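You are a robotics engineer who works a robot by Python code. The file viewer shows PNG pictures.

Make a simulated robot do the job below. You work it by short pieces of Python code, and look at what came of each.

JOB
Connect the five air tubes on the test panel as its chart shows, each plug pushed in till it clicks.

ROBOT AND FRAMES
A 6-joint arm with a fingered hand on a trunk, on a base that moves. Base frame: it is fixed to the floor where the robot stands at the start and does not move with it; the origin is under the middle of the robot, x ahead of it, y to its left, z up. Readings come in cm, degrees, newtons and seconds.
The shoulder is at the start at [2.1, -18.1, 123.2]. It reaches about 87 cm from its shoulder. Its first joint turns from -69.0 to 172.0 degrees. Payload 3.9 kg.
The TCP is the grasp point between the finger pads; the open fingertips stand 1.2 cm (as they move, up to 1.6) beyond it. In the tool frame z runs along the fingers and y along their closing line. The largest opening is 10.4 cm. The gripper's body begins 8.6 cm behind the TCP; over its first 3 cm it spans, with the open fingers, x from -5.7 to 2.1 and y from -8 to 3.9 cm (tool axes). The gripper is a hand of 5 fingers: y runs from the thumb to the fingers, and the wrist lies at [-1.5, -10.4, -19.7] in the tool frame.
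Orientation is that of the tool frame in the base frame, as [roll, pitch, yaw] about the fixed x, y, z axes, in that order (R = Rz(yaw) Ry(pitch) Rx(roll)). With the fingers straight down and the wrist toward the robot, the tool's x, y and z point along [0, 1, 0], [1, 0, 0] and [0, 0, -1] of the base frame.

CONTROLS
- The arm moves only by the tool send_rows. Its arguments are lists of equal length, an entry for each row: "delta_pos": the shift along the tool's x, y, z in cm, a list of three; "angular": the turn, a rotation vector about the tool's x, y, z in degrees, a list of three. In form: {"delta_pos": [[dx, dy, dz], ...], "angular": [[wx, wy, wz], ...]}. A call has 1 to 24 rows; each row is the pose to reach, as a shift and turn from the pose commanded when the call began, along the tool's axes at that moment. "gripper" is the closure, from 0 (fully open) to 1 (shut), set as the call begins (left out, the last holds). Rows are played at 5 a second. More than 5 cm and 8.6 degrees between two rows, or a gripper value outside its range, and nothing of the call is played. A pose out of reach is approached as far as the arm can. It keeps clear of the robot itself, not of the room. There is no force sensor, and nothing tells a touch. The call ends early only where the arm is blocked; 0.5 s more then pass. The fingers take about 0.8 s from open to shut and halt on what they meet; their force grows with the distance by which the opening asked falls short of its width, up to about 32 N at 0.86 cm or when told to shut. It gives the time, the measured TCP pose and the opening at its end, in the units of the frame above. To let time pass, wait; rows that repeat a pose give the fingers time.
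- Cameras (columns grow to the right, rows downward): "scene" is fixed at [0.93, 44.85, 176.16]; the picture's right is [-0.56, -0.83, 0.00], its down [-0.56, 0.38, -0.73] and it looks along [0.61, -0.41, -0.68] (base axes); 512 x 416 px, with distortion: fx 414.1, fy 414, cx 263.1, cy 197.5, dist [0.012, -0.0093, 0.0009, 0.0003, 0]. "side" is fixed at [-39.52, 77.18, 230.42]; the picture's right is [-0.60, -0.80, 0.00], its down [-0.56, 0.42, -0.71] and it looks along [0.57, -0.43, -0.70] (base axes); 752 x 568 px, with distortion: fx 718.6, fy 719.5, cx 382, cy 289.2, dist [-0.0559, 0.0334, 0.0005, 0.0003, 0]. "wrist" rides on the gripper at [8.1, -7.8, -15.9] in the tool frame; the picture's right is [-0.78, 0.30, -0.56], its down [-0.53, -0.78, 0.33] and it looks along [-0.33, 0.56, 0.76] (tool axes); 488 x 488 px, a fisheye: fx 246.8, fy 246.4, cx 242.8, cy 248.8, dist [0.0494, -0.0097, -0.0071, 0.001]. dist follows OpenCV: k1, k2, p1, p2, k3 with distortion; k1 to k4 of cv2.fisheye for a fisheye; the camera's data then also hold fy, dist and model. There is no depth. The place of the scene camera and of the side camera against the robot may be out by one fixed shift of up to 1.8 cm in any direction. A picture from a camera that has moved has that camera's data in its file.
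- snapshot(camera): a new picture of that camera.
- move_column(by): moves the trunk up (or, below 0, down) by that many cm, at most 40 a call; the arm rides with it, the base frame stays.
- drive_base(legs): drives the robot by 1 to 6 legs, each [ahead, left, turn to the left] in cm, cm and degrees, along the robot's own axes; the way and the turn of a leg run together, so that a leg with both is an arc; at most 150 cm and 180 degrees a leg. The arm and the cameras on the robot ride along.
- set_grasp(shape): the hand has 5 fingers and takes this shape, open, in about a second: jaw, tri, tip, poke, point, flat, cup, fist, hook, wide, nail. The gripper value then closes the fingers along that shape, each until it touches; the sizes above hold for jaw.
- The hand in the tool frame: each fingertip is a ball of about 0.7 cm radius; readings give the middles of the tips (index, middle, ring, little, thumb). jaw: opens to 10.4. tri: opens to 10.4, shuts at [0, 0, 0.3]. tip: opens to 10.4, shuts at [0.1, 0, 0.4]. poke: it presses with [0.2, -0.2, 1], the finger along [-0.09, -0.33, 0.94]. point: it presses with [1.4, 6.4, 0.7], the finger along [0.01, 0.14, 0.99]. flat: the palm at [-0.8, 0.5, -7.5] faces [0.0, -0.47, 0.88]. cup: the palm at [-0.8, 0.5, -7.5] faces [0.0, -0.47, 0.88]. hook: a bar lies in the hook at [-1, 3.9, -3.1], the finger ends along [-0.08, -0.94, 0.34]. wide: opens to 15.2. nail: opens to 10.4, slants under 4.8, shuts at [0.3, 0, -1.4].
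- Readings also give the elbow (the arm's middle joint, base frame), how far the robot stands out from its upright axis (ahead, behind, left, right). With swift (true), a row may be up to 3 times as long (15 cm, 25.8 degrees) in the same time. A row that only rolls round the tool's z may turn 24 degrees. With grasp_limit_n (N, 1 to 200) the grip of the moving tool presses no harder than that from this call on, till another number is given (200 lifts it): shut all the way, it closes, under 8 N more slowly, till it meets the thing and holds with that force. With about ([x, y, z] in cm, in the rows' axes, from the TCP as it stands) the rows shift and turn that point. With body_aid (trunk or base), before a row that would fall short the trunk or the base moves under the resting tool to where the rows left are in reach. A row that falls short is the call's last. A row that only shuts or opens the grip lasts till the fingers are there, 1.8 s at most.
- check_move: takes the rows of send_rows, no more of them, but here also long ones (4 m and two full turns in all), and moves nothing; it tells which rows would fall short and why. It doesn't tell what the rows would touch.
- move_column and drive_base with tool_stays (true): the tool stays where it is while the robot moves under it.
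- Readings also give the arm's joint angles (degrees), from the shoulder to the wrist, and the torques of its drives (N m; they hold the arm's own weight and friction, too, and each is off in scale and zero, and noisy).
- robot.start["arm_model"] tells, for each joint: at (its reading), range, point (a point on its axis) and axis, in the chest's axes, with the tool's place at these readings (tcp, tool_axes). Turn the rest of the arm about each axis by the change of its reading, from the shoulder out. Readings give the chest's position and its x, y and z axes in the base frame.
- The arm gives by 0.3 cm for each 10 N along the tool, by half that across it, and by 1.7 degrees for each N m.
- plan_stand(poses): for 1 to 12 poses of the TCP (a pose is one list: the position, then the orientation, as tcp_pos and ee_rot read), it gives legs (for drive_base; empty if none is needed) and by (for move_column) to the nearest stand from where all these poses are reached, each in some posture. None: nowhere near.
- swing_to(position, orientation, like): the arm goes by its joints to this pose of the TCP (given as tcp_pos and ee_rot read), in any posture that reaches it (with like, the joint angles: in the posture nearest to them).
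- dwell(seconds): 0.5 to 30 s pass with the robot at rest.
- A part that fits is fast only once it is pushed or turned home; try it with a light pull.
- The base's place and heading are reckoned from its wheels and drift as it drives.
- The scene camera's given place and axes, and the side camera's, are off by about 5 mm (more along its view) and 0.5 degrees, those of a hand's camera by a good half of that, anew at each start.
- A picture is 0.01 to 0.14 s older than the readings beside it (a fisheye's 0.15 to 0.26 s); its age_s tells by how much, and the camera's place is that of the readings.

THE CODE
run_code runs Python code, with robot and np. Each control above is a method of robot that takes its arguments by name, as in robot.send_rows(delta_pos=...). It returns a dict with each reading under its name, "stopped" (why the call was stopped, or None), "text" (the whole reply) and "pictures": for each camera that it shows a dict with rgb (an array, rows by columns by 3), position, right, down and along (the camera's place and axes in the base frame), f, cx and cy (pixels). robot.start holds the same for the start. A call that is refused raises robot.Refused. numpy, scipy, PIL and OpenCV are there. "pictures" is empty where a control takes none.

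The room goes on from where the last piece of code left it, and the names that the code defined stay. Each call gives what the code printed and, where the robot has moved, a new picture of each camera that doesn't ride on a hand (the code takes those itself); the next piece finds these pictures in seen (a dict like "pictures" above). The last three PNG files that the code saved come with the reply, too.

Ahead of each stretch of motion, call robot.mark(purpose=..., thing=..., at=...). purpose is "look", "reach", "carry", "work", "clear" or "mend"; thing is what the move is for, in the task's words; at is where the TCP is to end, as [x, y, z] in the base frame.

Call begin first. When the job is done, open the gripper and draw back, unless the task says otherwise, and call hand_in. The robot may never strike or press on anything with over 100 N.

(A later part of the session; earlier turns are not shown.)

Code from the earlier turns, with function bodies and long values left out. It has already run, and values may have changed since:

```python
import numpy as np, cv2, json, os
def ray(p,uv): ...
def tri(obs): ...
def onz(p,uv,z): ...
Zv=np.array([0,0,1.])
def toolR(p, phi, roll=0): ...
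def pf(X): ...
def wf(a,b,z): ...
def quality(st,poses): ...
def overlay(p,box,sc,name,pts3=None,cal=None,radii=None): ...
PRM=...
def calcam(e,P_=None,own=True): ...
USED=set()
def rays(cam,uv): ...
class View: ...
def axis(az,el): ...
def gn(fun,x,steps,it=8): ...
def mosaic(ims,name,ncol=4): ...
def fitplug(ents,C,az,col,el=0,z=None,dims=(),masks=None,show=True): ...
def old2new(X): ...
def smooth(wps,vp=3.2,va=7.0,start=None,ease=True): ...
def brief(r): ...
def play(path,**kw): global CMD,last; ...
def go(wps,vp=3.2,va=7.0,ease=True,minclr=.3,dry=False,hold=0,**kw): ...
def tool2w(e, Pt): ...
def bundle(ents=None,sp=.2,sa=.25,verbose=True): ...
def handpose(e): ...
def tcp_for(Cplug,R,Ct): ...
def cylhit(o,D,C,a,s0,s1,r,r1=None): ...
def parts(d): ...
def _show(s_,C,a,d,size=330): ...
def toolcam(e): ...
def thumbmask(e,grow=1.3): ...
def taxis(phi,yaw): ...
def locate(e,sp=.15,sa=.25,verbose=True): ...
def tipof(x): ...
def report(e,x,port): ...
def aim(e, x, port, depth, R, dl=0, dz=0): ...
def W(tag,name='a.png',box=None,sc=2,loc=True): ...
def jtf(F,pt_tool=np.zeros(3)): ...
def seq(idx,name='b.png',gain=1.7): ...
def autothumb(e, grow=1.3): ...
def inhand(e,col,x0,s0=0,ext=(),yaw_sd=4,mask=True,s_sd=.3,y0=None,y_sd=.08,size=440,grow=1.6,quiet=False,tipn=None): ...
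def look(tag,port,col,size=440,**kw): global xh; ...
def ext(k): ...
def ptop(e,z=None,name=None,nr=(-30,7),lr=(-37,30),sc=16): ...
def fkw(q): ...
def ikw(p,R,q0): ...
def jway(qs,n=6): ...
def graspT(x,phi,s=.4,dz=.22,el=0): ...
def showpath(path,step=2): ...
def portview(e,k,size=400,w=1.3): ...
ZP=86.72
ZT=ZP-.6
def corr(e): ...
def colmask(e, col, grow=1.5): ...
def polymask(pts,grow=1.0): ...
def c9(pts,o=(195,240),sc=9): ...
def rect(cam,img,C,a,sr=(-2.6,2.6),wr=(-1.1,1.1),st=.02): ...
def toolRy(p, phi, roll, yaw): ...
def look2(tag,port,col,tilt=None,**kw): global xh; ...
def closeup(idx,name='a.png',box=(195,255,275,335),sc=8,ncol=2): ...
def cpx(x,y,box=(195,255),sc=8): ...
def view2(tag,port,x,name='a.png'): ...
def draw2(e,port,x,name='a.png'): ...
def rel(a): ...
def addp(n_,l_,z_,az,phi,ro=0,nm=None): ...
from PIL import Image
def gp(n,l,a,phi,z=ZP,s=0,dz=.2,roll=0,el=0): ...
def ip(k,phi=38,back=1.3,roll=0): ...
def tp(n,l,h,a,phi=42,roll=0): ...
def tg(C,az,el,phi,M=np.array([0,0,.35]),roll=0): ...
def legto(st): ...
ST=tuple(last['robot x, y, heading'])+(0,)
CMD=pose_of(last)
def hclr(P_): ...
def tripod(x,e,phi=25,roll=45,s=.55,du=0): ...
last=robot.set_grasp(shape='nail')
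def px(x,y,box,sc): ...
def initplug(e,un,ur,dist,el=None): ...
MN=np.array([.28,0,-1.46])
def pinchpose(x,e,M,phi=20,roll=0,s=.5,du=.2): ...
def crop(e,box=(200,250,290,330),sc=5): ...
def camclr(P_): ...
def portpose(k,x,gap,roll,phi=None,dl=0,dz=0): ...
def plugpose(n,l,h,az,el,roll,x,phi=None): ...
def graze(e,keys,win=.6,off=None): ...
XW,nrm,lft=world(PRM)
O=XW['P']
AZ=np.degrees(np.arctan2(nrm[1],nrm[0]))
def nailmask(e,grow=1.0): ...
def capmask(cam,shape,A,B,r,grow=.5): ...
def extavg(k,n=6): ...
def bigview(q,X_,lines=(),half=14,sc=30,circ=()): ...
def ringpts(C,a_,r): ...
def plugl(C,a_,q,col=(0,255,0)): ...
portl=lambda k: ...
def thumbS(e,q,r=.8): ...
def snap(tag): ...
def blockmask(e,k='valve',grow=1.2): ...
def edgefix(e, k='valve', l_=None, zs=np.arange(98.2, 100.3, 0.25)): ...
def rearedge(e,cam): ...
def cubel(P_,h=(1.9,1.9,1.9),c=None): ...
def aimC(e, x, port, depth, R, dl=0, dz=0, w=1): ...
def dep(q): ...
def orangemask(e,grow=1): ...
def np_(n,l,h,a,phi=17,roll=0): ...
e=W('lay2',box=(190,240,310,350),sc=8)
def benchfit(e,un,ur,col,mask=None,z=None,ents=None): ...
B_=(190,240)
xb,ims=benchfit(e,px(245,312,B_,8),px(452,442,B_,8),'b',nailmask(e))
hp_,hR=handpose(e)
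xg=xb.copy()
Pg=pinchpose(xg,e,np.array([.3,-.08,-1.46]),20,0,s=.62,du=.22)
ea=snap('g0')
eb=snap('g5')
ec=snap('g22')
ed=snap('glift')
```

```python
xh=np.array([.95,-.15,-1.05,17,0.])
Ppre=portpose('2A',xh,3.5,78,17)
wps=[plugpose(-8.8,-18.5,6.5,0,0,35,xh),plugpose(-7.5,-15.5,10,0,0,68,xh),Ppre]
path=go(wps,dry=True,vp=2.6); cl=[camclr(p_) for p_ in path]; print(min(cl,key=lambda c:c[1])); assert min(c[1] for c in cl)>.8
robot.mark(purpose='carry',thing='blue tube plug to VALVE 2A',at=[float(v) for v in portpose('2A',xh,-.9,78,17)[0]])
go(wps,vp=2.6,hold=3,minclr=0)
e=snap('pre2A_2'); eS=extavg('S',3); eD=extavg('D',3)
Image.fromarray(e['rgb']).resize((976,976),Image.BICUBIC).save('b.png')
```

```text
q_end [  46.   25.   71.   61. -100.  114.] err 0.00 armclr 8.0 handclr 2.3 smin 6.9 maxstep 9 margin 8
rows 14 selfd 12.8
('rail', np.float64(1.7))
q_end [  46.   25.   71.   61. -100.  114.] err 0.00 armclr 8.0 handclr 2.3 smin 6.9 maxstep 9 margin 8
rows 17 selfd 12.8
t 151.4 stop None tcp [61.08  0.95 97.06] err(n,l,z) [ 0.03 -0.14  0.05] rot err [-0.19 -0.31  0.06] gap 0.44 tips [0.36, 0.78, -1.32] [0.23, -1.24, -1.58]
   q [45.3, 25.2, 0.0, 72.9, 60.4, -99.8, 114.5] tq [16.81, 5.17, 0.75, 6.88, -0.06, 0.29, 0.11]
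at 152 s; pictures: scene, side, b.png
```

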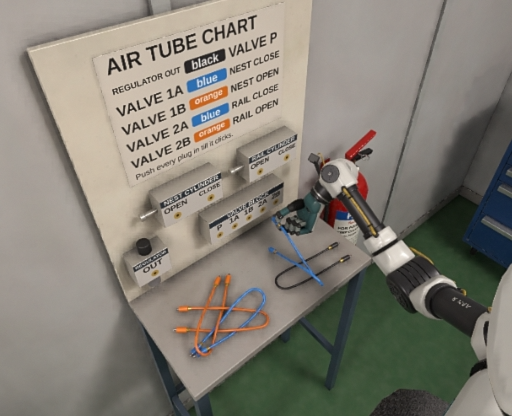

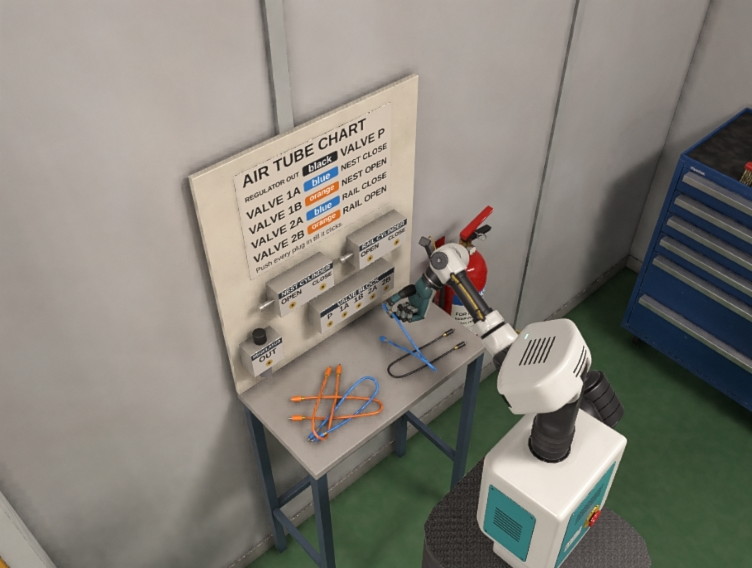

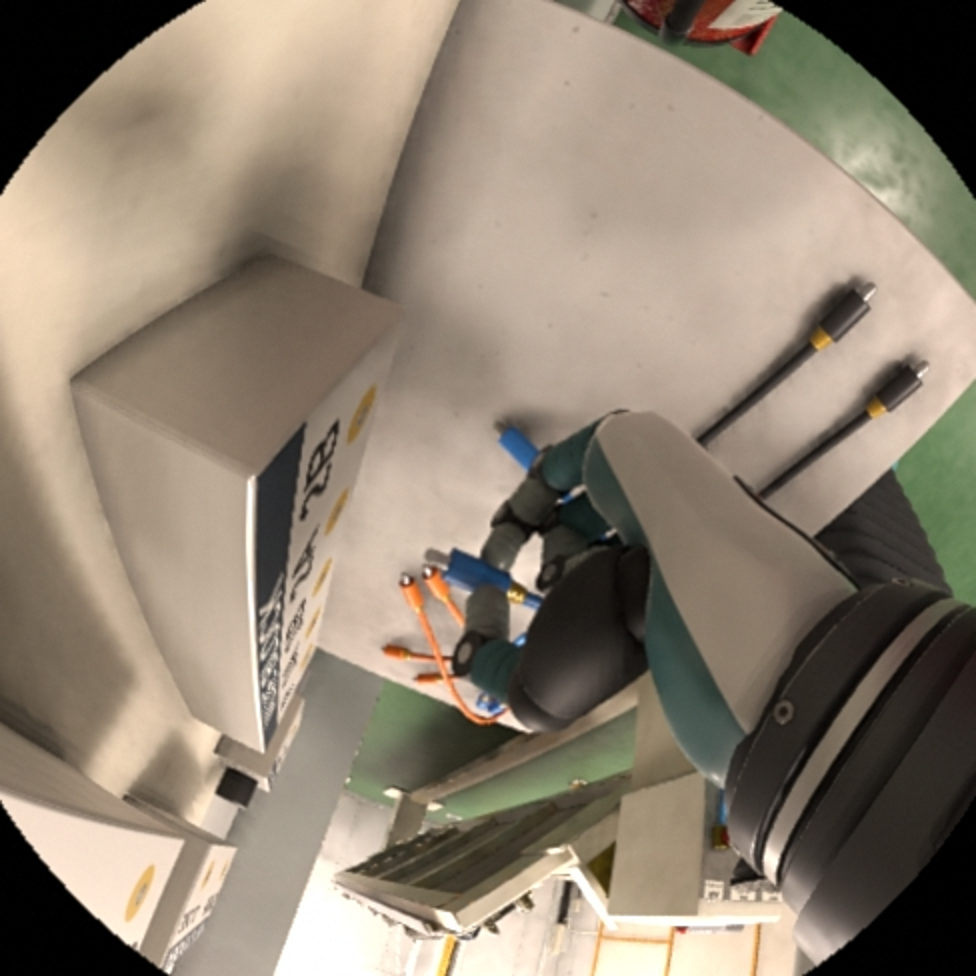

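```python
def measure(e,eS,eD,col,x0,port,keys,s0=.5,extra=None):
    e['rings']=graze(e,keys); locate(e); hp_,hR=handpose(e); eS['mask']=thumbS(e,eS); eD['mask']=thumbS(e,eD)
    mo=nailmask(e) if col=='o' else nailmask(e)|orangemask(e)
    if extra is not None: mo=mo|extra
    x=x0
    for i in range(2): x,ims=inhand(e,col,x,s0=s0,mask=mo,ext=[eS,eD],yaw_sd=15,s_sd=1)
    mosaic(ims,'a.png'); d=pf(O+hR@taxis(*x[3:5]))-pf(O)
    print('tip-port',pf(hp_+hR@tipof(x))-pf(XW[port]),'dir left %.1f up %.1f deg'%tuple(np.degrees(d[1:]))); return x
xh=measure(e,eS,eD,'b',xh,'2A',['2B','2A','1B','1A','RO','NC'])
xw,_=inhand(e,'b',xh,s0=.5,mask=nailmask(e)|orangemask(e),yaw_sd=15,s_sd=1)
```

```text
2B [-0.41 -1.13] 4972 | 2A [-0.72 -0.28] 3099 | 1B [-0.79 -0.23] 2341 | 1A [-0.85 -0.17] 1472 | RO [-1.18  0.9 ] 8968 | NC [-0.71  0.09] 934 | 
locate ['2B', '2A', '1B', '1A', 'RO', 'NC'] res px 0.28 corr [ 0.01  0.09 -0.07  0.01  0.1   0.17] hand-cmd(n,l,z) [-0.02 -0.05 -0.01] [-0.18 -0.2   0.22]
pre2A_2 C [ 0.81 -0.14 -0.94] phi 11.8 yaw -1.5 s 0.61 off [-0.08  0.11  0.39] tip [ 2.87 -0.2  -0.51] rms 1.35
pre2A_2 C [ 0.82 -0.15 -0.96] phi 11.5 yaw -1.7 s 0.61 off [-0.07  0.1   0.37] tip [ 2.88 -0.21 -0.54] rms 1.35
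tip-port [-3.62 -0.1   0.07] dir left -4.8 up 3.1 deg
pre2A_2 C [ 0.91 -0.22 -1.11] phi 13.2 yaw -0.9 s 0.68 off [-0.04  0.02  0.19] tip [ 2.96 -0.26 -0.63] rms 1.43
at 152 s; pictures: a.png
```

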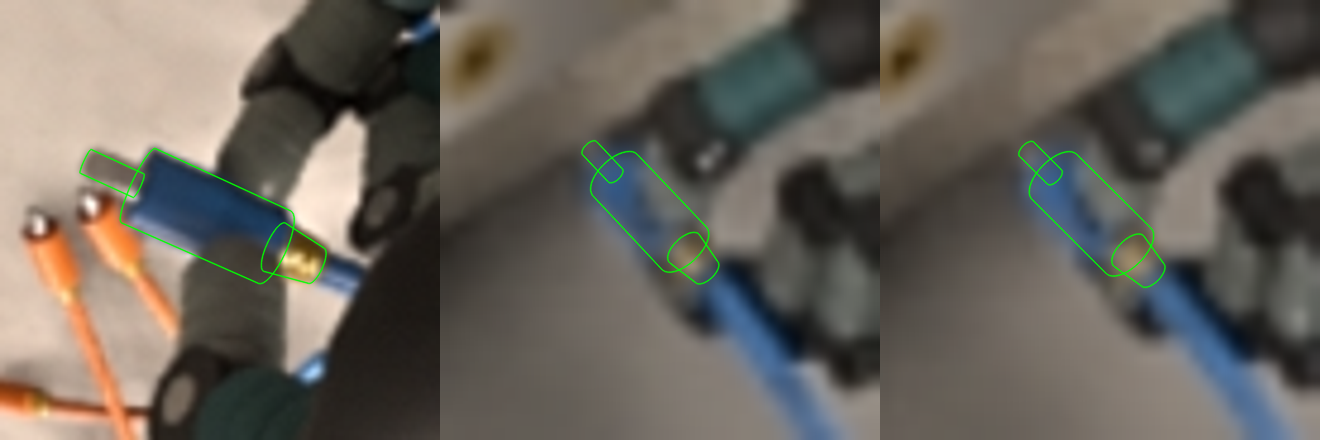

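```python
xh=(xh+xw)/2; e1_=e; Ri=toolRy(nrm,13.5,78,-.8); print(camclr(aim(e1_,xh,'2A',.95,Ri))); print(quality(ST,[aim(e1_,xh,'2A',1.3,Ri)]))
def dep(q,port): 
    hp_,hR=handpose(e1_); return pf(q['tcp']+q['R']@tipof(xh))-pf(e1_['tcp']+e1_['R']@tipof(xh))+pf(hp_+hR@tipof(xh))-pf(XW[port])
go([aim(e1_,xh,'2A',-.45,Ri)],vp=1.6,hold=1,minclr=-.3); e0=snap('near2'); e0['S']=ext('S'); steps=[e0]
print(dep(e0,'2A'))
mosaic([bigview(e0['S'],XW['2A']-1*nrm,portl('2A')+plugl(*[handpose(e0)[0]+handpose(e0)[1]@xh[:3],handpose(e0)[1]@taxis(*xh[3:5])],e0['S']),half=14,sc=16),cv2.resize(crop(e0,(200,250,280,330),5),(448,448))],'b.png')
```

```text
('panel', np.float64(-0.02))
(array([3.77]), array([[ 71.35,  19.85,   0.  ,  26.11,  48.27, -93.44,  92.39]]))
q_end [  59.   22.   50.   54. -100.  103.] err 0.00 armclr 4.5 handclr 1.8 smin 4.3 maxstep 9 margin 15
rows 5 selfd 13.3
t 153.2 stop None tcp [63.97  1.34 97.1 ] err(n,l,z) [-0.11 -0.03  0.12] rot err [-0.   -0.3   0.09] gap 0.37 tips [0.36, 0.78, -1.32] [0.43, -1.18, -1.53]
   q [57.7, 21.7, 0.0, 52.0, 54.4, -100.1, 103.5] tq [18.69, 3.97, 0.8, 7.19, 0.09, 0.12, 0.15]
[-0.59  0.1   0.07]
at 153 s; pictures: scene, side, b.png
```

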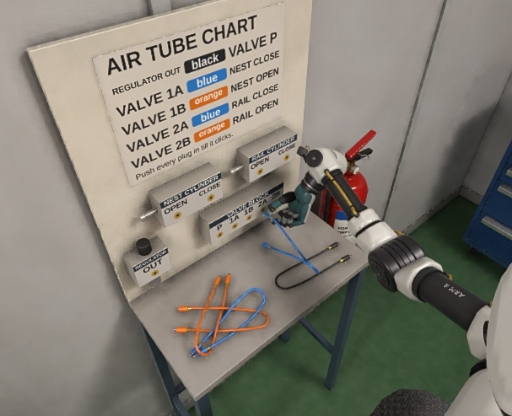

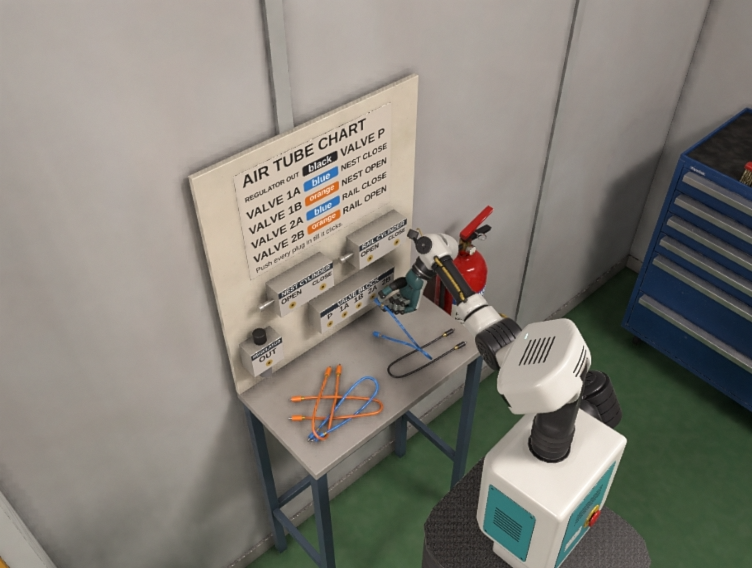

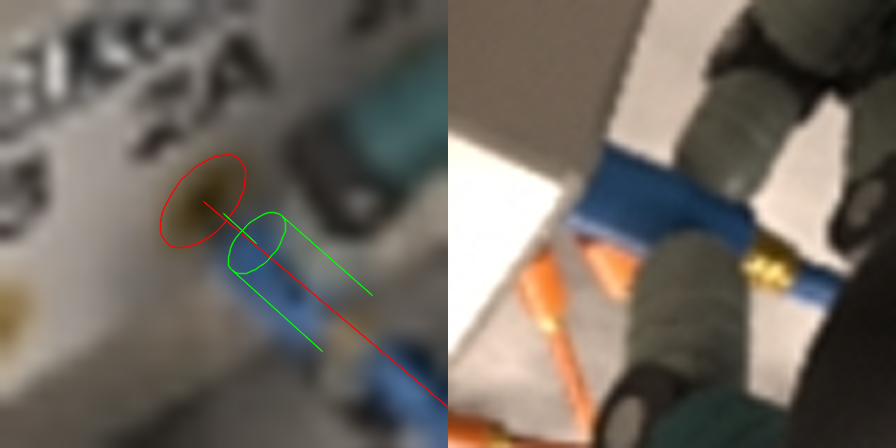

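```python
e=snap('near2b'); eS=extavg('S',4); eD=extavg('D',4); PRM[f"p{e['i']}"]=PRM[f"p{e1_['i']}"].copy()
hp_,hR=handpose(e); eS['mask']=thumbS(e,eS); eD['mask']=thumbS(e,eD)
bm=polymask([(200,250),(236,250),(229,275),(222,292),(205,320),(200,320)],1.2)
x=xh.copy()
for i in range(2): x,ims=inhand(e,'b',x,s0=.6,mask=nailmask(e)|orangemask(e)|bm,ext=[eS,eD],yaw_sd=15,s_sd=1)
mosaic(ims,'a.png'); d=pf(O+hR@taxis(*x[3:5]))-pf(O); print('tip-port',pf(hp_+hR@tipof(x))-pf(XW['2A']),'dir left %.1f up %.1f deg'%tuple(np.degrees(d[1:])))
Cw=hp_+hR@x[:3]; aw=hR@taxis(*x[3:5])
mosaic([bigview(q,XW['2A']-1.5*nrm,plugl(Cw,aw,q)+portl('2A'),half=14,sc=24) for q in (eS,eD)],'b.png')
```

```text
near2b C [ 0.88 -0.15 -0.89] phi 12.3 yaw 1.2 s 0.59 off [-0.09  0.04  0.41] tip [ 2.93 -0.1  -0.44] rms 1.51
near2b C [ 0.88 -0.15 -0.89] phi 12.4 yaw 1.2 s 0.59 off [-0.09  0.04  0.41] tip [ 2.93 -0.1  -0.44] rms 1.51
tip-port [-0.55  0.21 -0.08] dir left -1.2 up -1.5 deg
at 155 s; pictures: a.png, b.png
```

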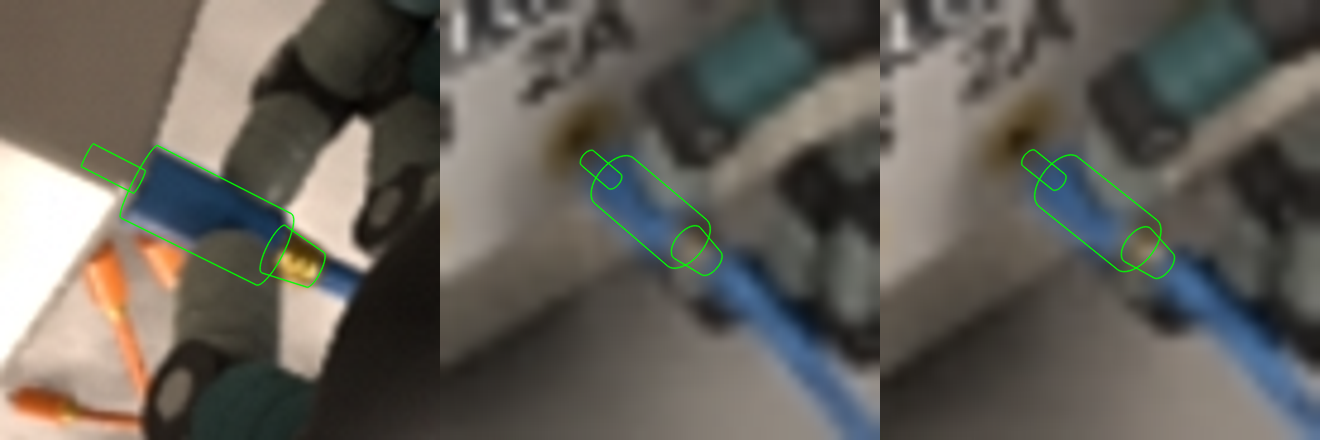

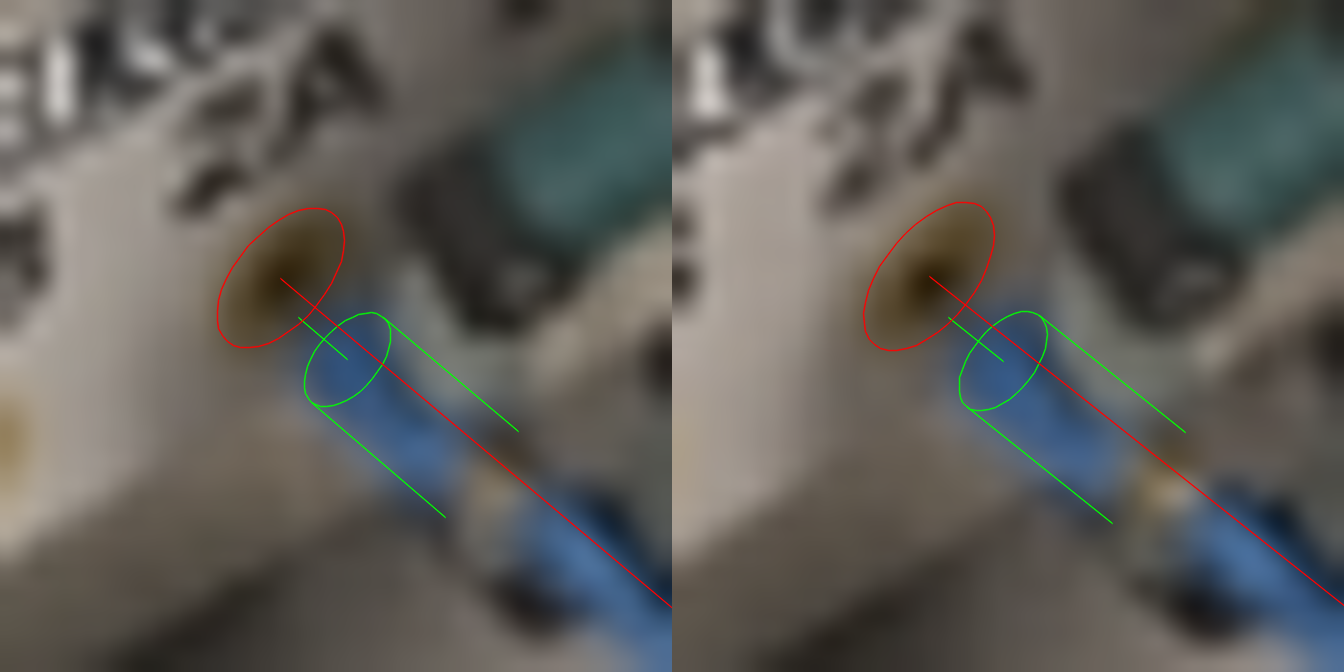

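```python
xh=x; e1_=e; Ri=toolRy(nrm,13,78,1.0); print(camclr(aim(e1_,xh,'2A',.95,Ri)))
robot.mark(purpose='work',thing='blue tube plug into VALVE 2A till it clicks',at=[float(v) for v in aim(e1_,xh,'2A',.9,Ri)[0]])
steps=[]
for d in (-.2,.1,.4,.7,1.0,1.3,1.6):
    play([aim(e1_,xh,'2A',d,Ri,dl=max(0,d-.4)*.15)]*2); ek=snap('in4'); ek['S']=ext('S'); steps.append(ek)
    if abs(ek['tq'][5]-e1_['tq'][5])>2.6 or dep(ek,'2A')[0]>1.15 or abs(ek['tips'][0][0]-ek['tips'][4][0])>.6: break
mosaic([crop(q,(200,250,290,320),4) for q in steps],'a.png',ncol=4)
mosaic([bigview(q['S'],XW['2A']-1*nrm,portl('2A'),half=14,sc=13) for q in steps],'b.png',ncol=4)
for q in steps: print(dep(q,'2A'),q['tq']-e1_['tq'])
```

```text
('panel', np.float64(-0.02))
t 155.8 stop None tcp [64.51  0.98 97.06] err(n,l,z) [ 0.04 -0.2   0.08] rot err [-0.03  0.02  0.04] gap 0.39 tips [0.36, 0.78, -1.32] [0.43, -1.18, -1.53]
   q [59.1, 21.7, 0.0, 49.3, 54.0, -99.0, 100.6] tq [18.96, 3.87, 0.62, 7.21, -0.14, 0.24, 0.14]
t 156.4 stop None tcp [64.62  1.05 96.98] err(n,l,z) [-0.14 -0.14 -0.  ] rot err [-0.14 -0.07  0.04] gap 0.33 tips [0.36, 0.78, -1.32] [0.28, -1.22, -1.51]
   q [60.1, 21.4, 0.0, 47.3, 53.4, -98.5, 99.7] tq [20.34, 3.46, 0.51, 7.04, -0.18, 0.89, 0.16]
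t 157.0 stop None tcp [64.92  1.08 96.97] err(n,l,z) [-0.14 -0.14 -0.01] rot err [-0.02  0.12 -0.06] gap 0.33 tips [0.36, 0.78, -1.32] [0.28, -1.22, -1.51]
   q [61.2, 21.2, 0.0, 45.2, 52.8, -98.1, 98.9] tq [21.45, 3.08, 0.82, 7.32, 0.03, 1.29, 0.25]
t 157.8 stop None tcp [65.01  1.2  96.84] err(n,l,z) [-0.34 -0.08 -0.14] rot err [-0.12  0.13 -0.16] gap 0.34 tips [0.36, 0.78, -1.32] [0.26, -1.24, -1.47]
   q [62.6, 20.8, 0.0, 42.5, 52.0, -97.4, 97.8] tq [22.64, 2.65, 1.05, 8.06, 0.08, 1.98, 0.32]
t 158.3 stop None tcp [65.26  1.28 96.82] err(n,l,z) [-0.38 -0.07 -0.16] rot err [-0.01  0.22  0.04] gap 0.34 tips [0.36, 0.78, -1.32] [0.1, -1.21, -1.47]
   q [63.7, 20.6, 0.0, 40.4, 51.5, -96.8, 96.9] tq [23.5, 2.07, 0.92, 8.41, 0.26, 2.43, 0.34]
t 159.0 stop None tcp [65.6   1.23 96.93] err(n,l,z) [-0.35 -0.2  -0.05] rot err [-0.2   0.24 -0.17] gap 0.34 tips [0.36, 0.78, -1.32] [0.1, -1.21, -1.47]
   q [65.5, 20.3, 0.0, 37.0, 50.6, -95.8, 95.5] tq [22.75, 1.58, 0.9, 7.96, 0.15, 2.22, 0.35]
t 159.5 stop None tcp [65.64  1.24 96.98] err(n,l,z) [-0.61 -0.24 -0.  ] rot err [-0.09  0.33  0.04] gap 0.34 tips [0.36, 0.78, -1.32] [0.1, -1.21, -1.47]
   q [67.1, 20.1, 0.0, 34.0, 49.9, -95.1, 94.3] tq [24.94, 1.57, 0.73, 9.24, 0.36, 3.2, 0.43]
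[-0.04 -0.17 -0.06] [ 0.27 -0.1  -0.18  0.02 -0.23  0.12 -0.01]
[ 0.07 -0.11 -0.13] [ 1.65 -0.51 -0.29 -0.15 -0.27  0.77  0.01]
[ 0.37 -0.11 -0.15] [ 2.76 -0.89  0.02  0.13 -0.06  1.17  0.1 ]
[ 0.47 -0.01 -0.28] [ 3.95 -1.32  0.25  0.87 -0.01  1.86  0.17]
[ 0.73  0.06 -0.31] [ 4.81 -1.9   0.12  1.22  0.17  2.31  0.19]
[ 1.06 -0.04 -0.2 ] [ 4.06 -2.39  0.1   0.77  0.06  2.1   0.2 ]
[ 1.11 -0.02 -0.15] [ 6.25 -2.4  -0.07  2.05  0.27  3.08  0.28]
at 160 s; pictures: scene, side, a.png, b.png
```

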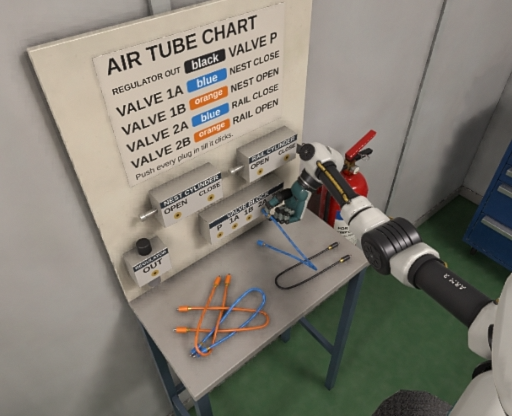

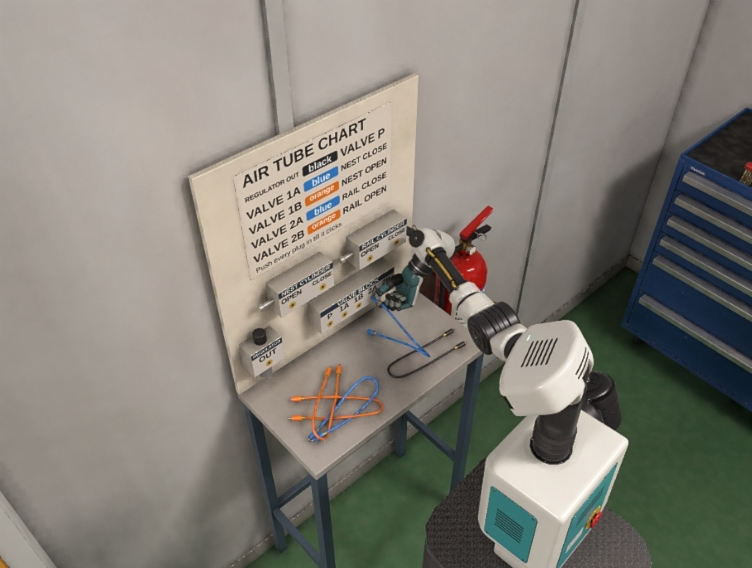

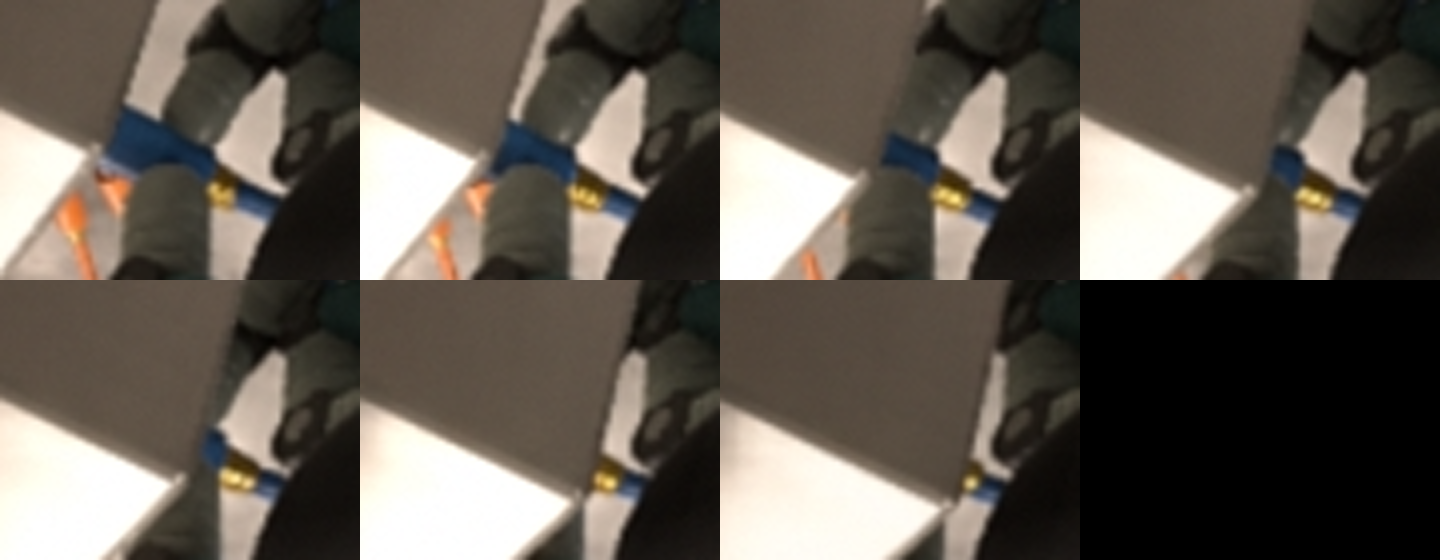

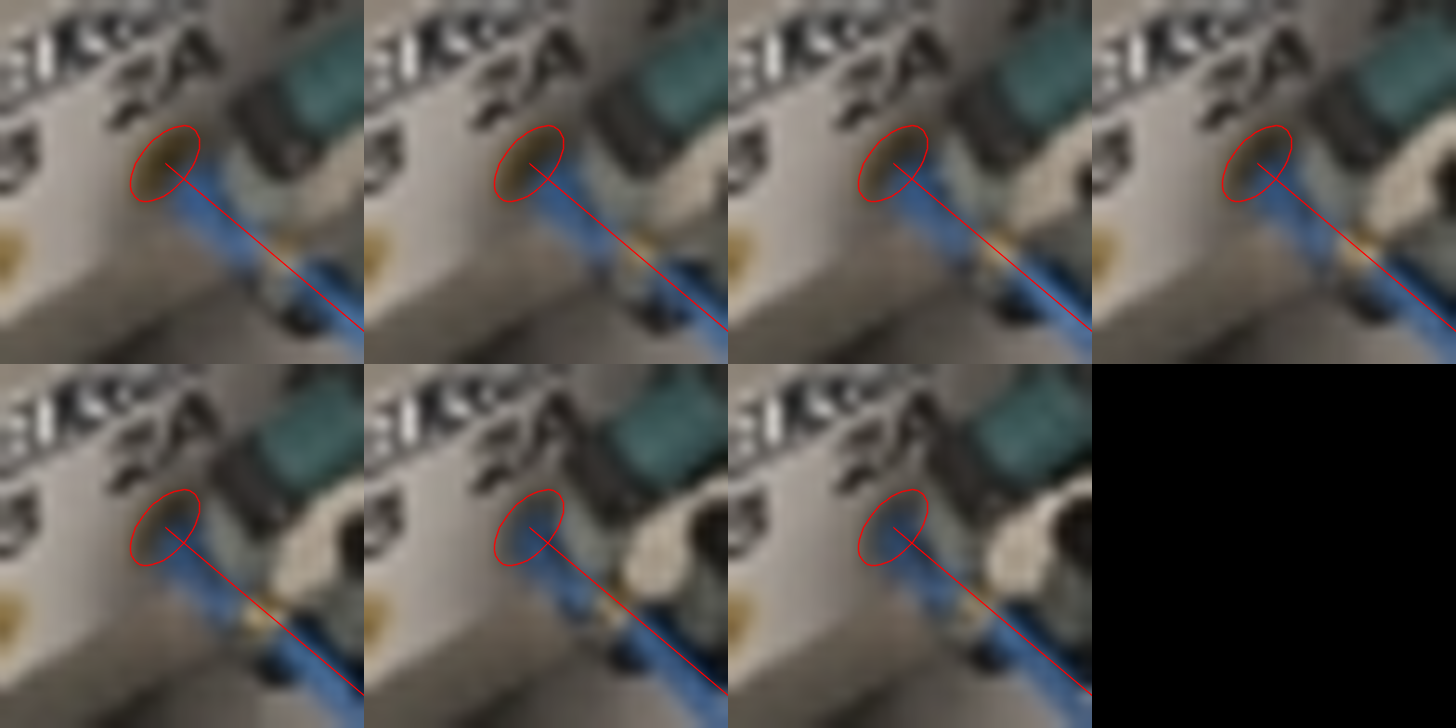

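```python
steps=[]
for d in (1.0,.7):
    play([aim(e1_,xh,'2A',d,Ri)]*2); ek=snap('pull'); steps.append(ek)
if ek['tq'][5]-e1_['tq'][5]>-.8: play([aim(e1_,xh,'2A',.5,Ri)]*2); ek=snap('pull'); steps.append(ek)
for q in steps: print(dep(q,'2A'),q['tq']-e1_['tq'])
robot.mark(purpose='clear',thing='blue tube plug in VALVE 2A',at=[float(v) for v in CMD[0]-3*CMD[1][:,2]-4*nrm])
play([aim(e1_,xh,'2A',.85,Ri)]*3,gripper=.74,grasp_limit_n=200)
go([(CMD[0]-2.0*CMD[1][:,2]-.3*nrm,CMD[1]),(CMD[0]-3*CMD[1][:,2]-4*nrm,CMD[1])],hold=2,minclr=-.5)
e=snap('after2A'); Image.fromarray(e['rgb']).resize((976,976),Image.BICUBIC).save('a.png'); eS=ext('S')
Image.fromarray(eS['rgb'][180:310,230:370]).resize((980,910),Image.BICUBIC).save('b.png')
```

```text
t 160.5 stop None tcp [65.58  1.14 96.96] err(n,l,z) [-0.08 -0.15 -0.02] rot err [-0.13  0.03  0.04] gap 0.37 tips [0.36, 0.78, -1.32] [0.2, -1.24, -1.61]
   q [64.2, 20.5, 0.0, 39.7, 51.3, -96.4, 96.5] tq [20.73, 3.23, 0.73, 7.55, 0.07, 0.82, 0.23]
t 161.0 stop None tcp [65.45  1.13 96.94] err(n,l,z) [ 0.09 -0.15 -0.04] rot err [-0.14 -0.07 -0.16] gap 0.38 tips [0.36, 0.78, -1.32] [0.34, -1.16, -1.37]
   q [62.6, 20.8, 0.0, 42.9, 52.0, -97.3, 97.9] tq [19.15, 4.11, 0.94, 6.66, -0.06, -0.4, 0.15]
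t 161.5 stop None tcp [65.48  1.33 97.13] err(n,l,z) [0.34 0.05 0.15] rot err [-0.15 -0.17  0.14] gap 0.38 tips [0.36, 0.78, -1.32] [0.51, -1.24, -1.41]
   q [62.0, 20.9, 0.0, 44.2, 52.4, -97.6, 98.4] tq [17.85, 4.52, 0.61, 6.43, -0.02, -0.97, 0.08]
[ 1.04 -0.12 -0.16] [ 2.04 -0.74 -0.07  0.36 -0.02  0.7   0.08]
[ 0.9  -0.12 -0.17] [ 0.46  0.14  0.14 -0.53 -0.15 -0.52  0.  ]
[0.96 0.09 0.02] [-0.84  0.55 -0.19 -0.76 -0.11 -1.09 -0.07]
t 162.6 stop None tcp [65.49  1.32 97.07] err(n,l,z) [0.   0.04 0.09] rot err [-0.13  0.03  0.14] gap 2.76 tips [0.2, 2.16, -1.28] [0.28, -2.06, -1.5]
   q [63.4, 20.7, 0.0, 41.4, 51.7, -97.0, 97.3] tq [19.15, 3.21, 0.71, 7.19, 0.04, 0.02, 0.16]
q_end [  51.   28.   62.   62. -102.  105.] err 0.00 armclr 3.2 handclr 0.8 smin 2.7 maxstep 10 margin 13
rows 6 selfd 12.8
t 163.9 stop None tcp [61.1  -2.11 97.49] err(n,l,z) [-0.04 -0.07 -0.08] rot err [-0.13  0.03  0.14] gap 2.75 tips [0.2, 2.16, -1.28] [0.28, -2.06, -1.5]
   q [50.0, 27.8, 0.0, 64.4, 62.2, -102.8, 106.5] tq [17.79, 6.06, 0.69, 6.15, 0.13, 0.24, 0.06]
at 164 s; pictures: scene, side, a.png, b.png
```

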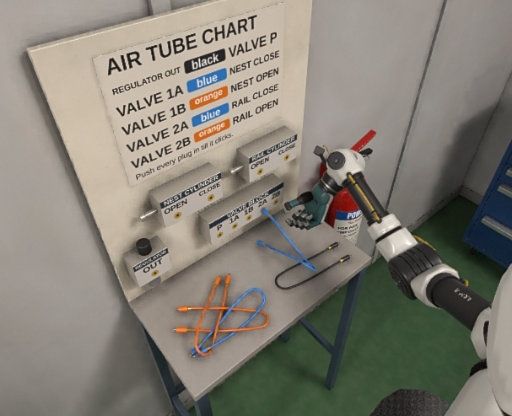

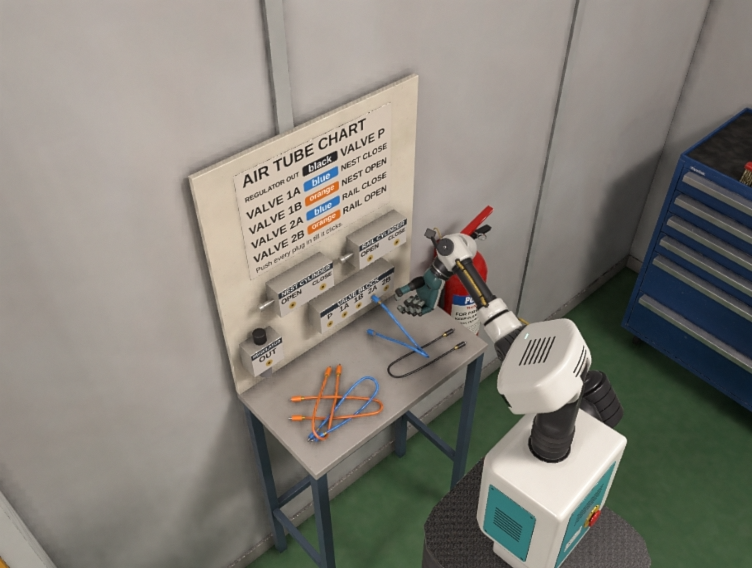

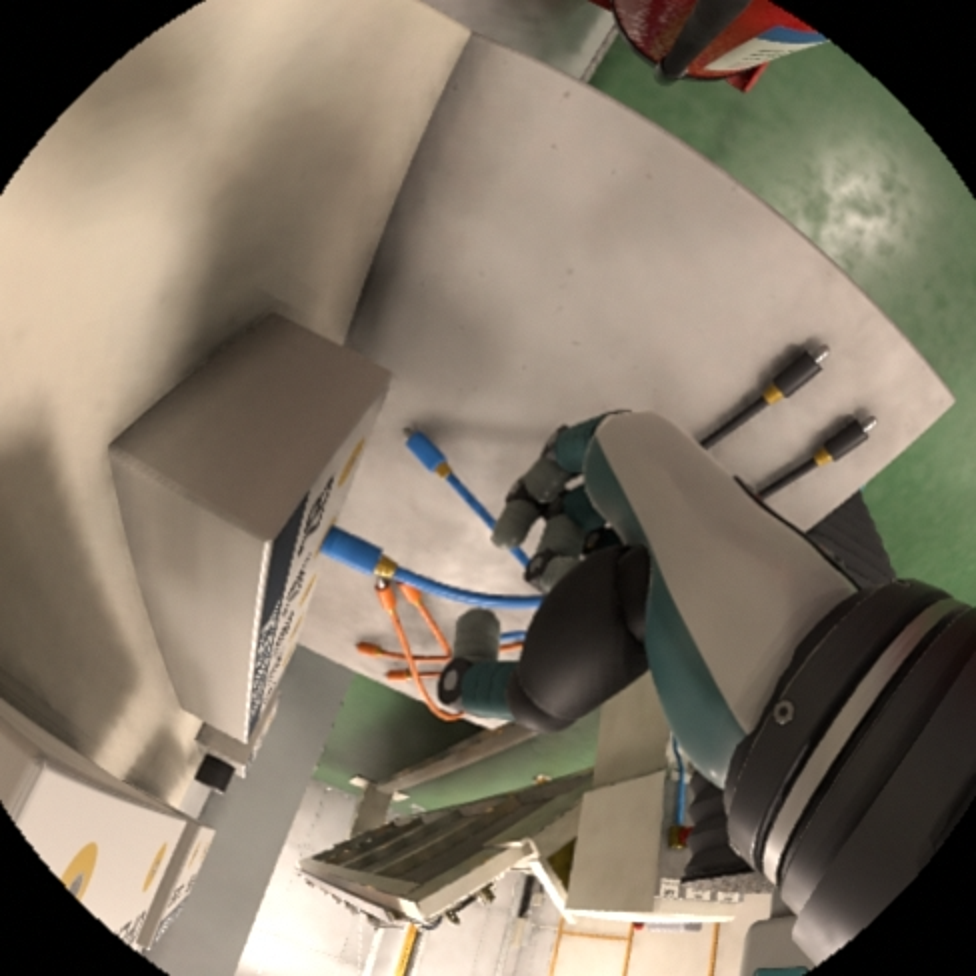

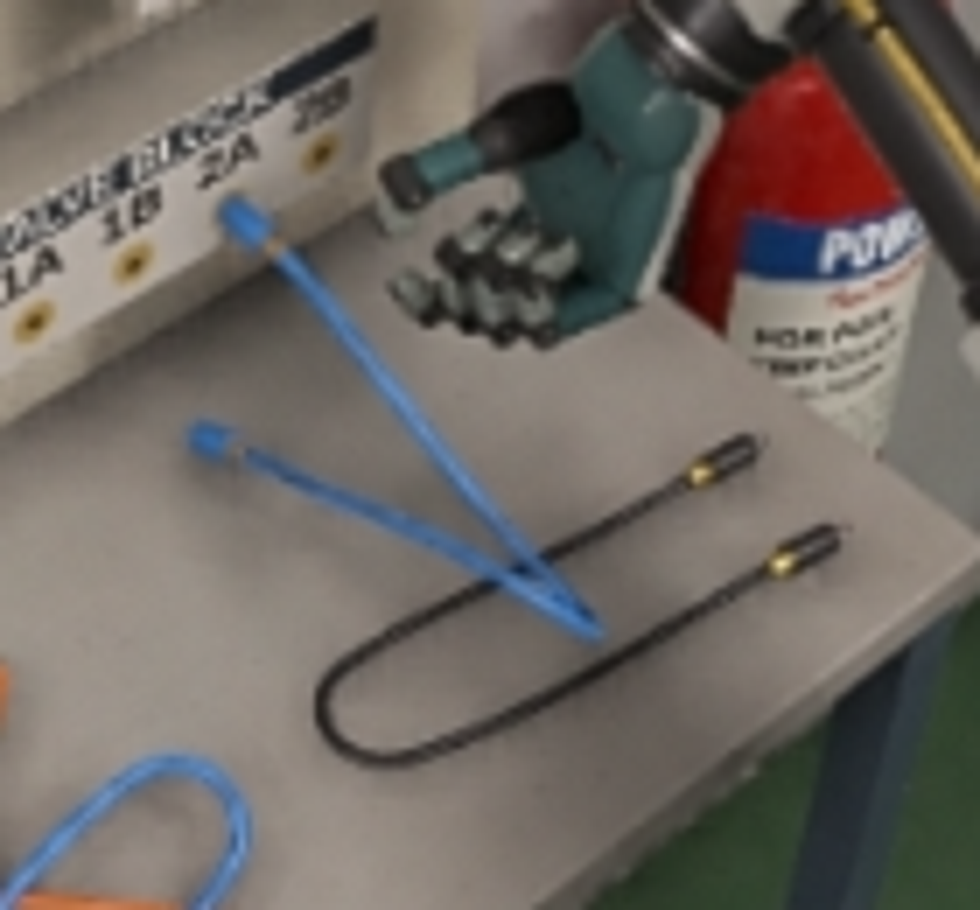

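```python
USED=set(USED)|{'2A'}
e['rings']=graze(e,['2B','1B','RO','RC']); locate(e)
def seated(e,port,col,mask=None,ext_=()):
    x=np.r_[XW[port]-1.25*nrm,AZ,0]; ms={e['tag']:mask} if mask is not None else None
    for i in range(2): x,sd,ims=fitplug([e]+list(ext_),x[:3],x[3],col,el=x[4],masks=ms)
    nose=x[:3]+1.2*axis(x[3],x[4]); print(port,'nose-port (n,l,z)',pf(nose)-pf(XW[port]),'dir %.1f el %.1f'%(x[3]-AZ,x[4])); return ims
eS=extavg('S',3); eD=extavg('D',3)
ims=seated(e,'2A','b',orangemask(e),[eS,eD])
def triplug(obsN,obsR,ents,col,masks=None):
    Xn,r1=tri([(calcam(q),np.array(u,float)) for q,u in obsN]); Xr,r2=tri([(calcam(q),np.array(u,float)) for q,u in obsR]); d=(Xn-Xr)/np.linalg.norm(Xn-Xr)
    x=np.r_[(Xn+Xr)/2,np.degrees(np.arctan2(d[1],d[0])),np.degrees(np.arcsin(d[2]))]
    for i in range(2): x,sd,ims=fitplug(ents,x[:3],x[3],col,el=x[4],masks=masks)
    print('plug n,l,h',pf(x[:3])-[0,0,ZT],'dir %.1f el %.1f'%((x[3]-AZ+180)%360-180,x[4]),'len0 %.1f'%np.linalg.norm(Xn-Xr)); return x,ims
BS=(230,180)
xb,ims2=triplug([(e,px(413,438,(0,0),2)),(eS,px(195,438,BS,7))],[(e,px(438,464,(0,0),2)),(eS,px(230,447,BS,7))],[e,eS,eD],'b')
mosaic(ims+ims2,'a.png',ncol=3)
```

```text
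2B [-0.18 -0.71] 2233 | 1B [ 0.09 -0.63] 1087 | RO [ 0.22 -1.  ] 3520 | RC [  5.93 -14.03] 14406 | 
locate ['2B', '1B', 'RO', 'RC'] res px 3.22 corr [ 0.06 -0.05  0.87 -1.83  0.14  0.43] hand-cmd(n,l,z) [-0.16 -0.53  0.33] [-1.96  0.17  0.57]
2A nose-port (n,l,z) [-0.15  0.02 -0.05] dir -0.4 el 3.6
plug n,l,h [ -2.24 -12.44   0.69] dir -2.3 el -26.3 len0 2.4
at 164 s; pictures: a.png
```

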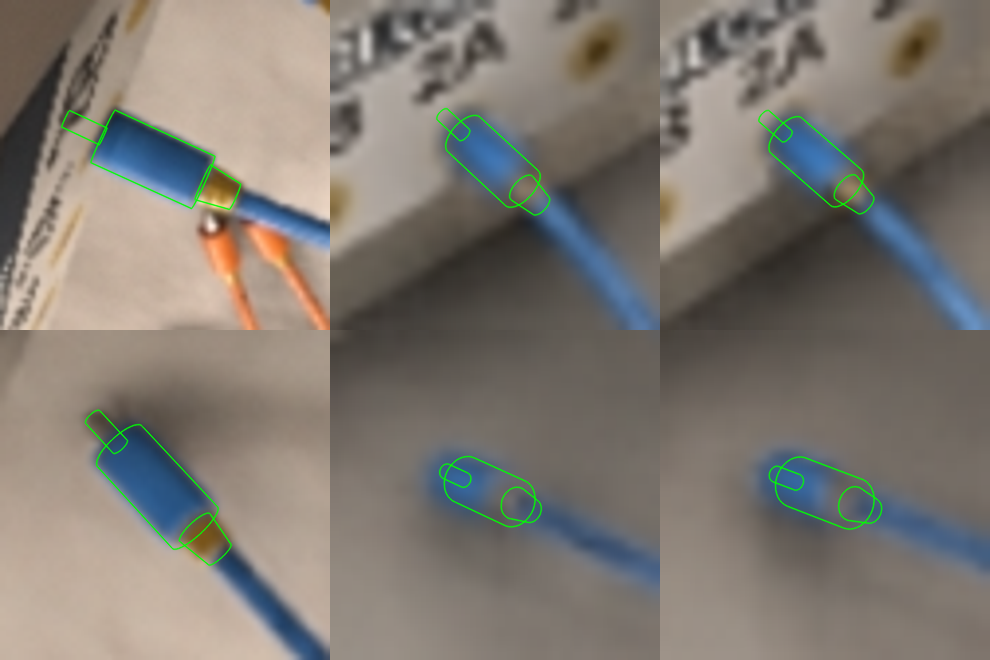

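```python
e['rings']=graze(e,['2B','1B','RO']); locate(e)
ims=seated(e,'2A','b',orangemask(e),[eS,eD]); ims=seated(e,'2A','b',orangemask(e))
xb,ims2=triplug([(e,px(413,438,(0,0),2)),(eS,px(195,438,BS,7))],[(e,px(438,464,(0,0),2)),(eS,px(230,447,BS,7))],[e,eS,eD],'b')
mosaic(ims+ims2,'a.png',ncol=4)
overlay(e,(140,240,220,310),12,'b.png',pts3=ringpts(XW['2A'],nrm,.63)[::3],cal=calcam(e));
```

```text
2B [-0.11  0.05] 2185 | 1B [ 1.61 -0.52] 1087 | RO [-0.4   3.22] 3520 | 
locate ['2B', '1B', 'RO'] res px 0.01 corr [-0.05 -0.03  0.04  0.07  0.07 -0.1 ] hand-cmd(n,l,z) [-0.07 -0.07 -0.01] [-0.05  0.1   0.04]
2A nose-port (n,l,z) [-0.06  0.13 -0.08] dir 0.2 el 3.0
2A nose-port (n,l,z) [-0.24  0.21 -0.14] dir 14.5 el -6.6
plug n,l,h [ -2.07 -12.08   0.98] dir -0.9 el -27.1 len0 2.4
at 164 s; pictures: a.png, b.png
```

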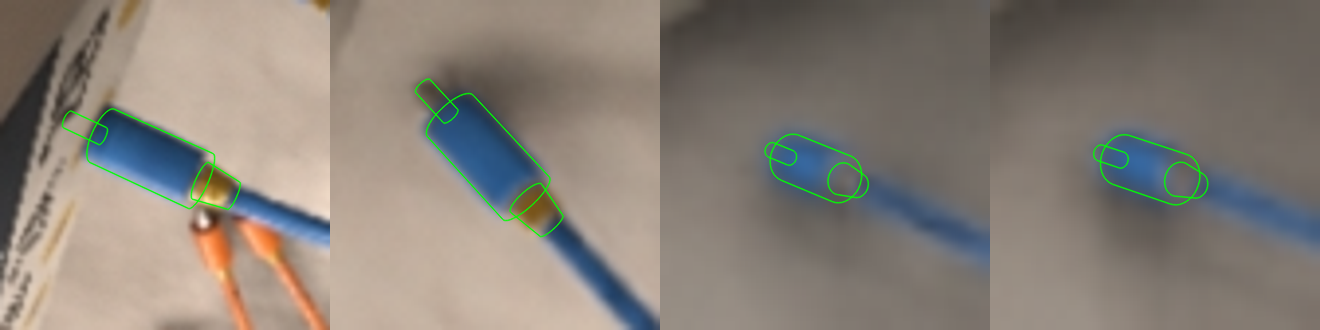

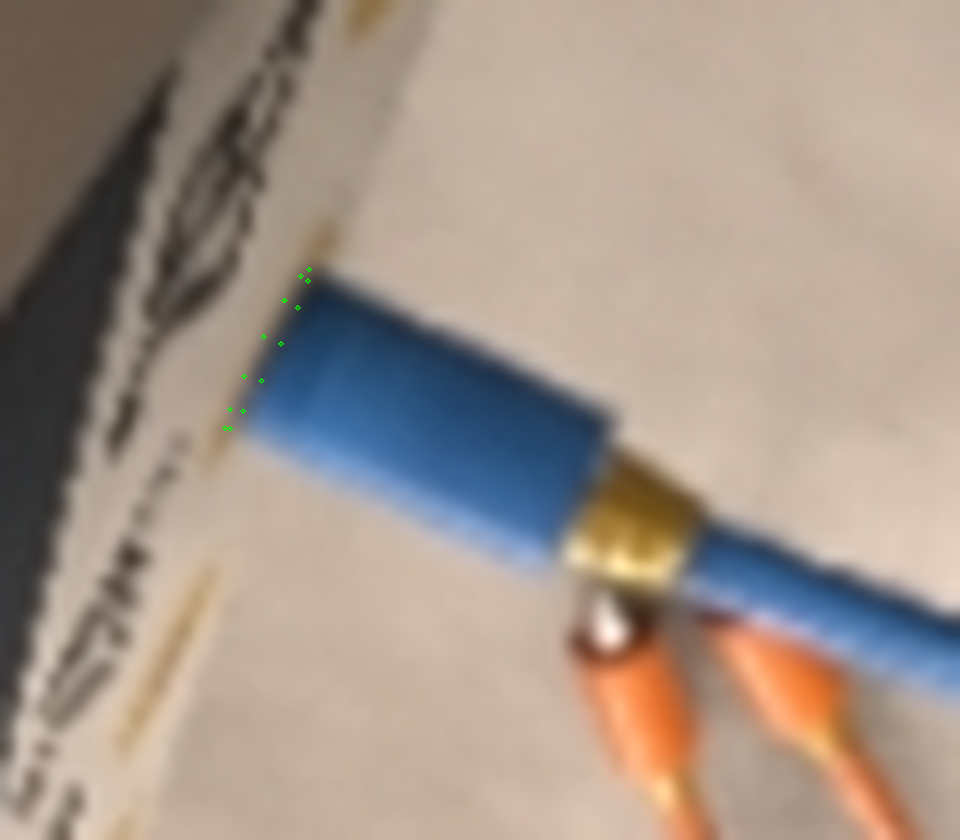

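```python
camS=calcam(eS)
def onn(cam,uv,n_):
    d=ray(cam,np.array(uv,float)); t_=(wf(n_,0,0)-cam['position'])@nrm/(d@nrm); return pf(cam['position']+t_*d)-[0,0,ZT]
for n_ in (-20,-22,-24): print('apex',onn(camS,px(603,635,BS,7),n_))
for p_,n_ in [((330,315),-7),((420,425),-12),((510,535),-17)]: print('upper',onn(camS,px(*p_,BS,7),n_))
for p_,n_ in [((300,480),-7),((400,522),-12),((500,580),-17)]: print('lower',onn(camS,px(*p_,BS,7),n_))
camW=calcam(e)
for a_,b_ in [((470,600),(330,315)),((470,500),(300,480))]:
    X_,r_=tri([(camW,px(*a_,(0,0),2)),(camS,px(*b_,BS,7))]); print(pf(X_)-[0,0,ZT],r_)
```

```text
apex [-20.   -15.96   3.12]
apex [-22.   -13.42   7.32]
apex [-24.   -10.89  11.53]
upper [ -7.   -13.52  11.66]
upper [-12.   -13.63   9.72]
upper [-17.   -13.58   8.07]
lower [ -7.   -12.2    3.08]
lower [-12.   -12.89   4.65]
lower [-17.   -13.28   5.68]
[ -6.51 -14.19  10.68] [array([-2. ,  0.2]), array([0.6, 0.3])]
[ -6.03 -12.3    2.58] [array([ 5.5, -0.3]), array([-2. , -1.1])]
at 164 s; pictures: none, as the robot has not moved
```

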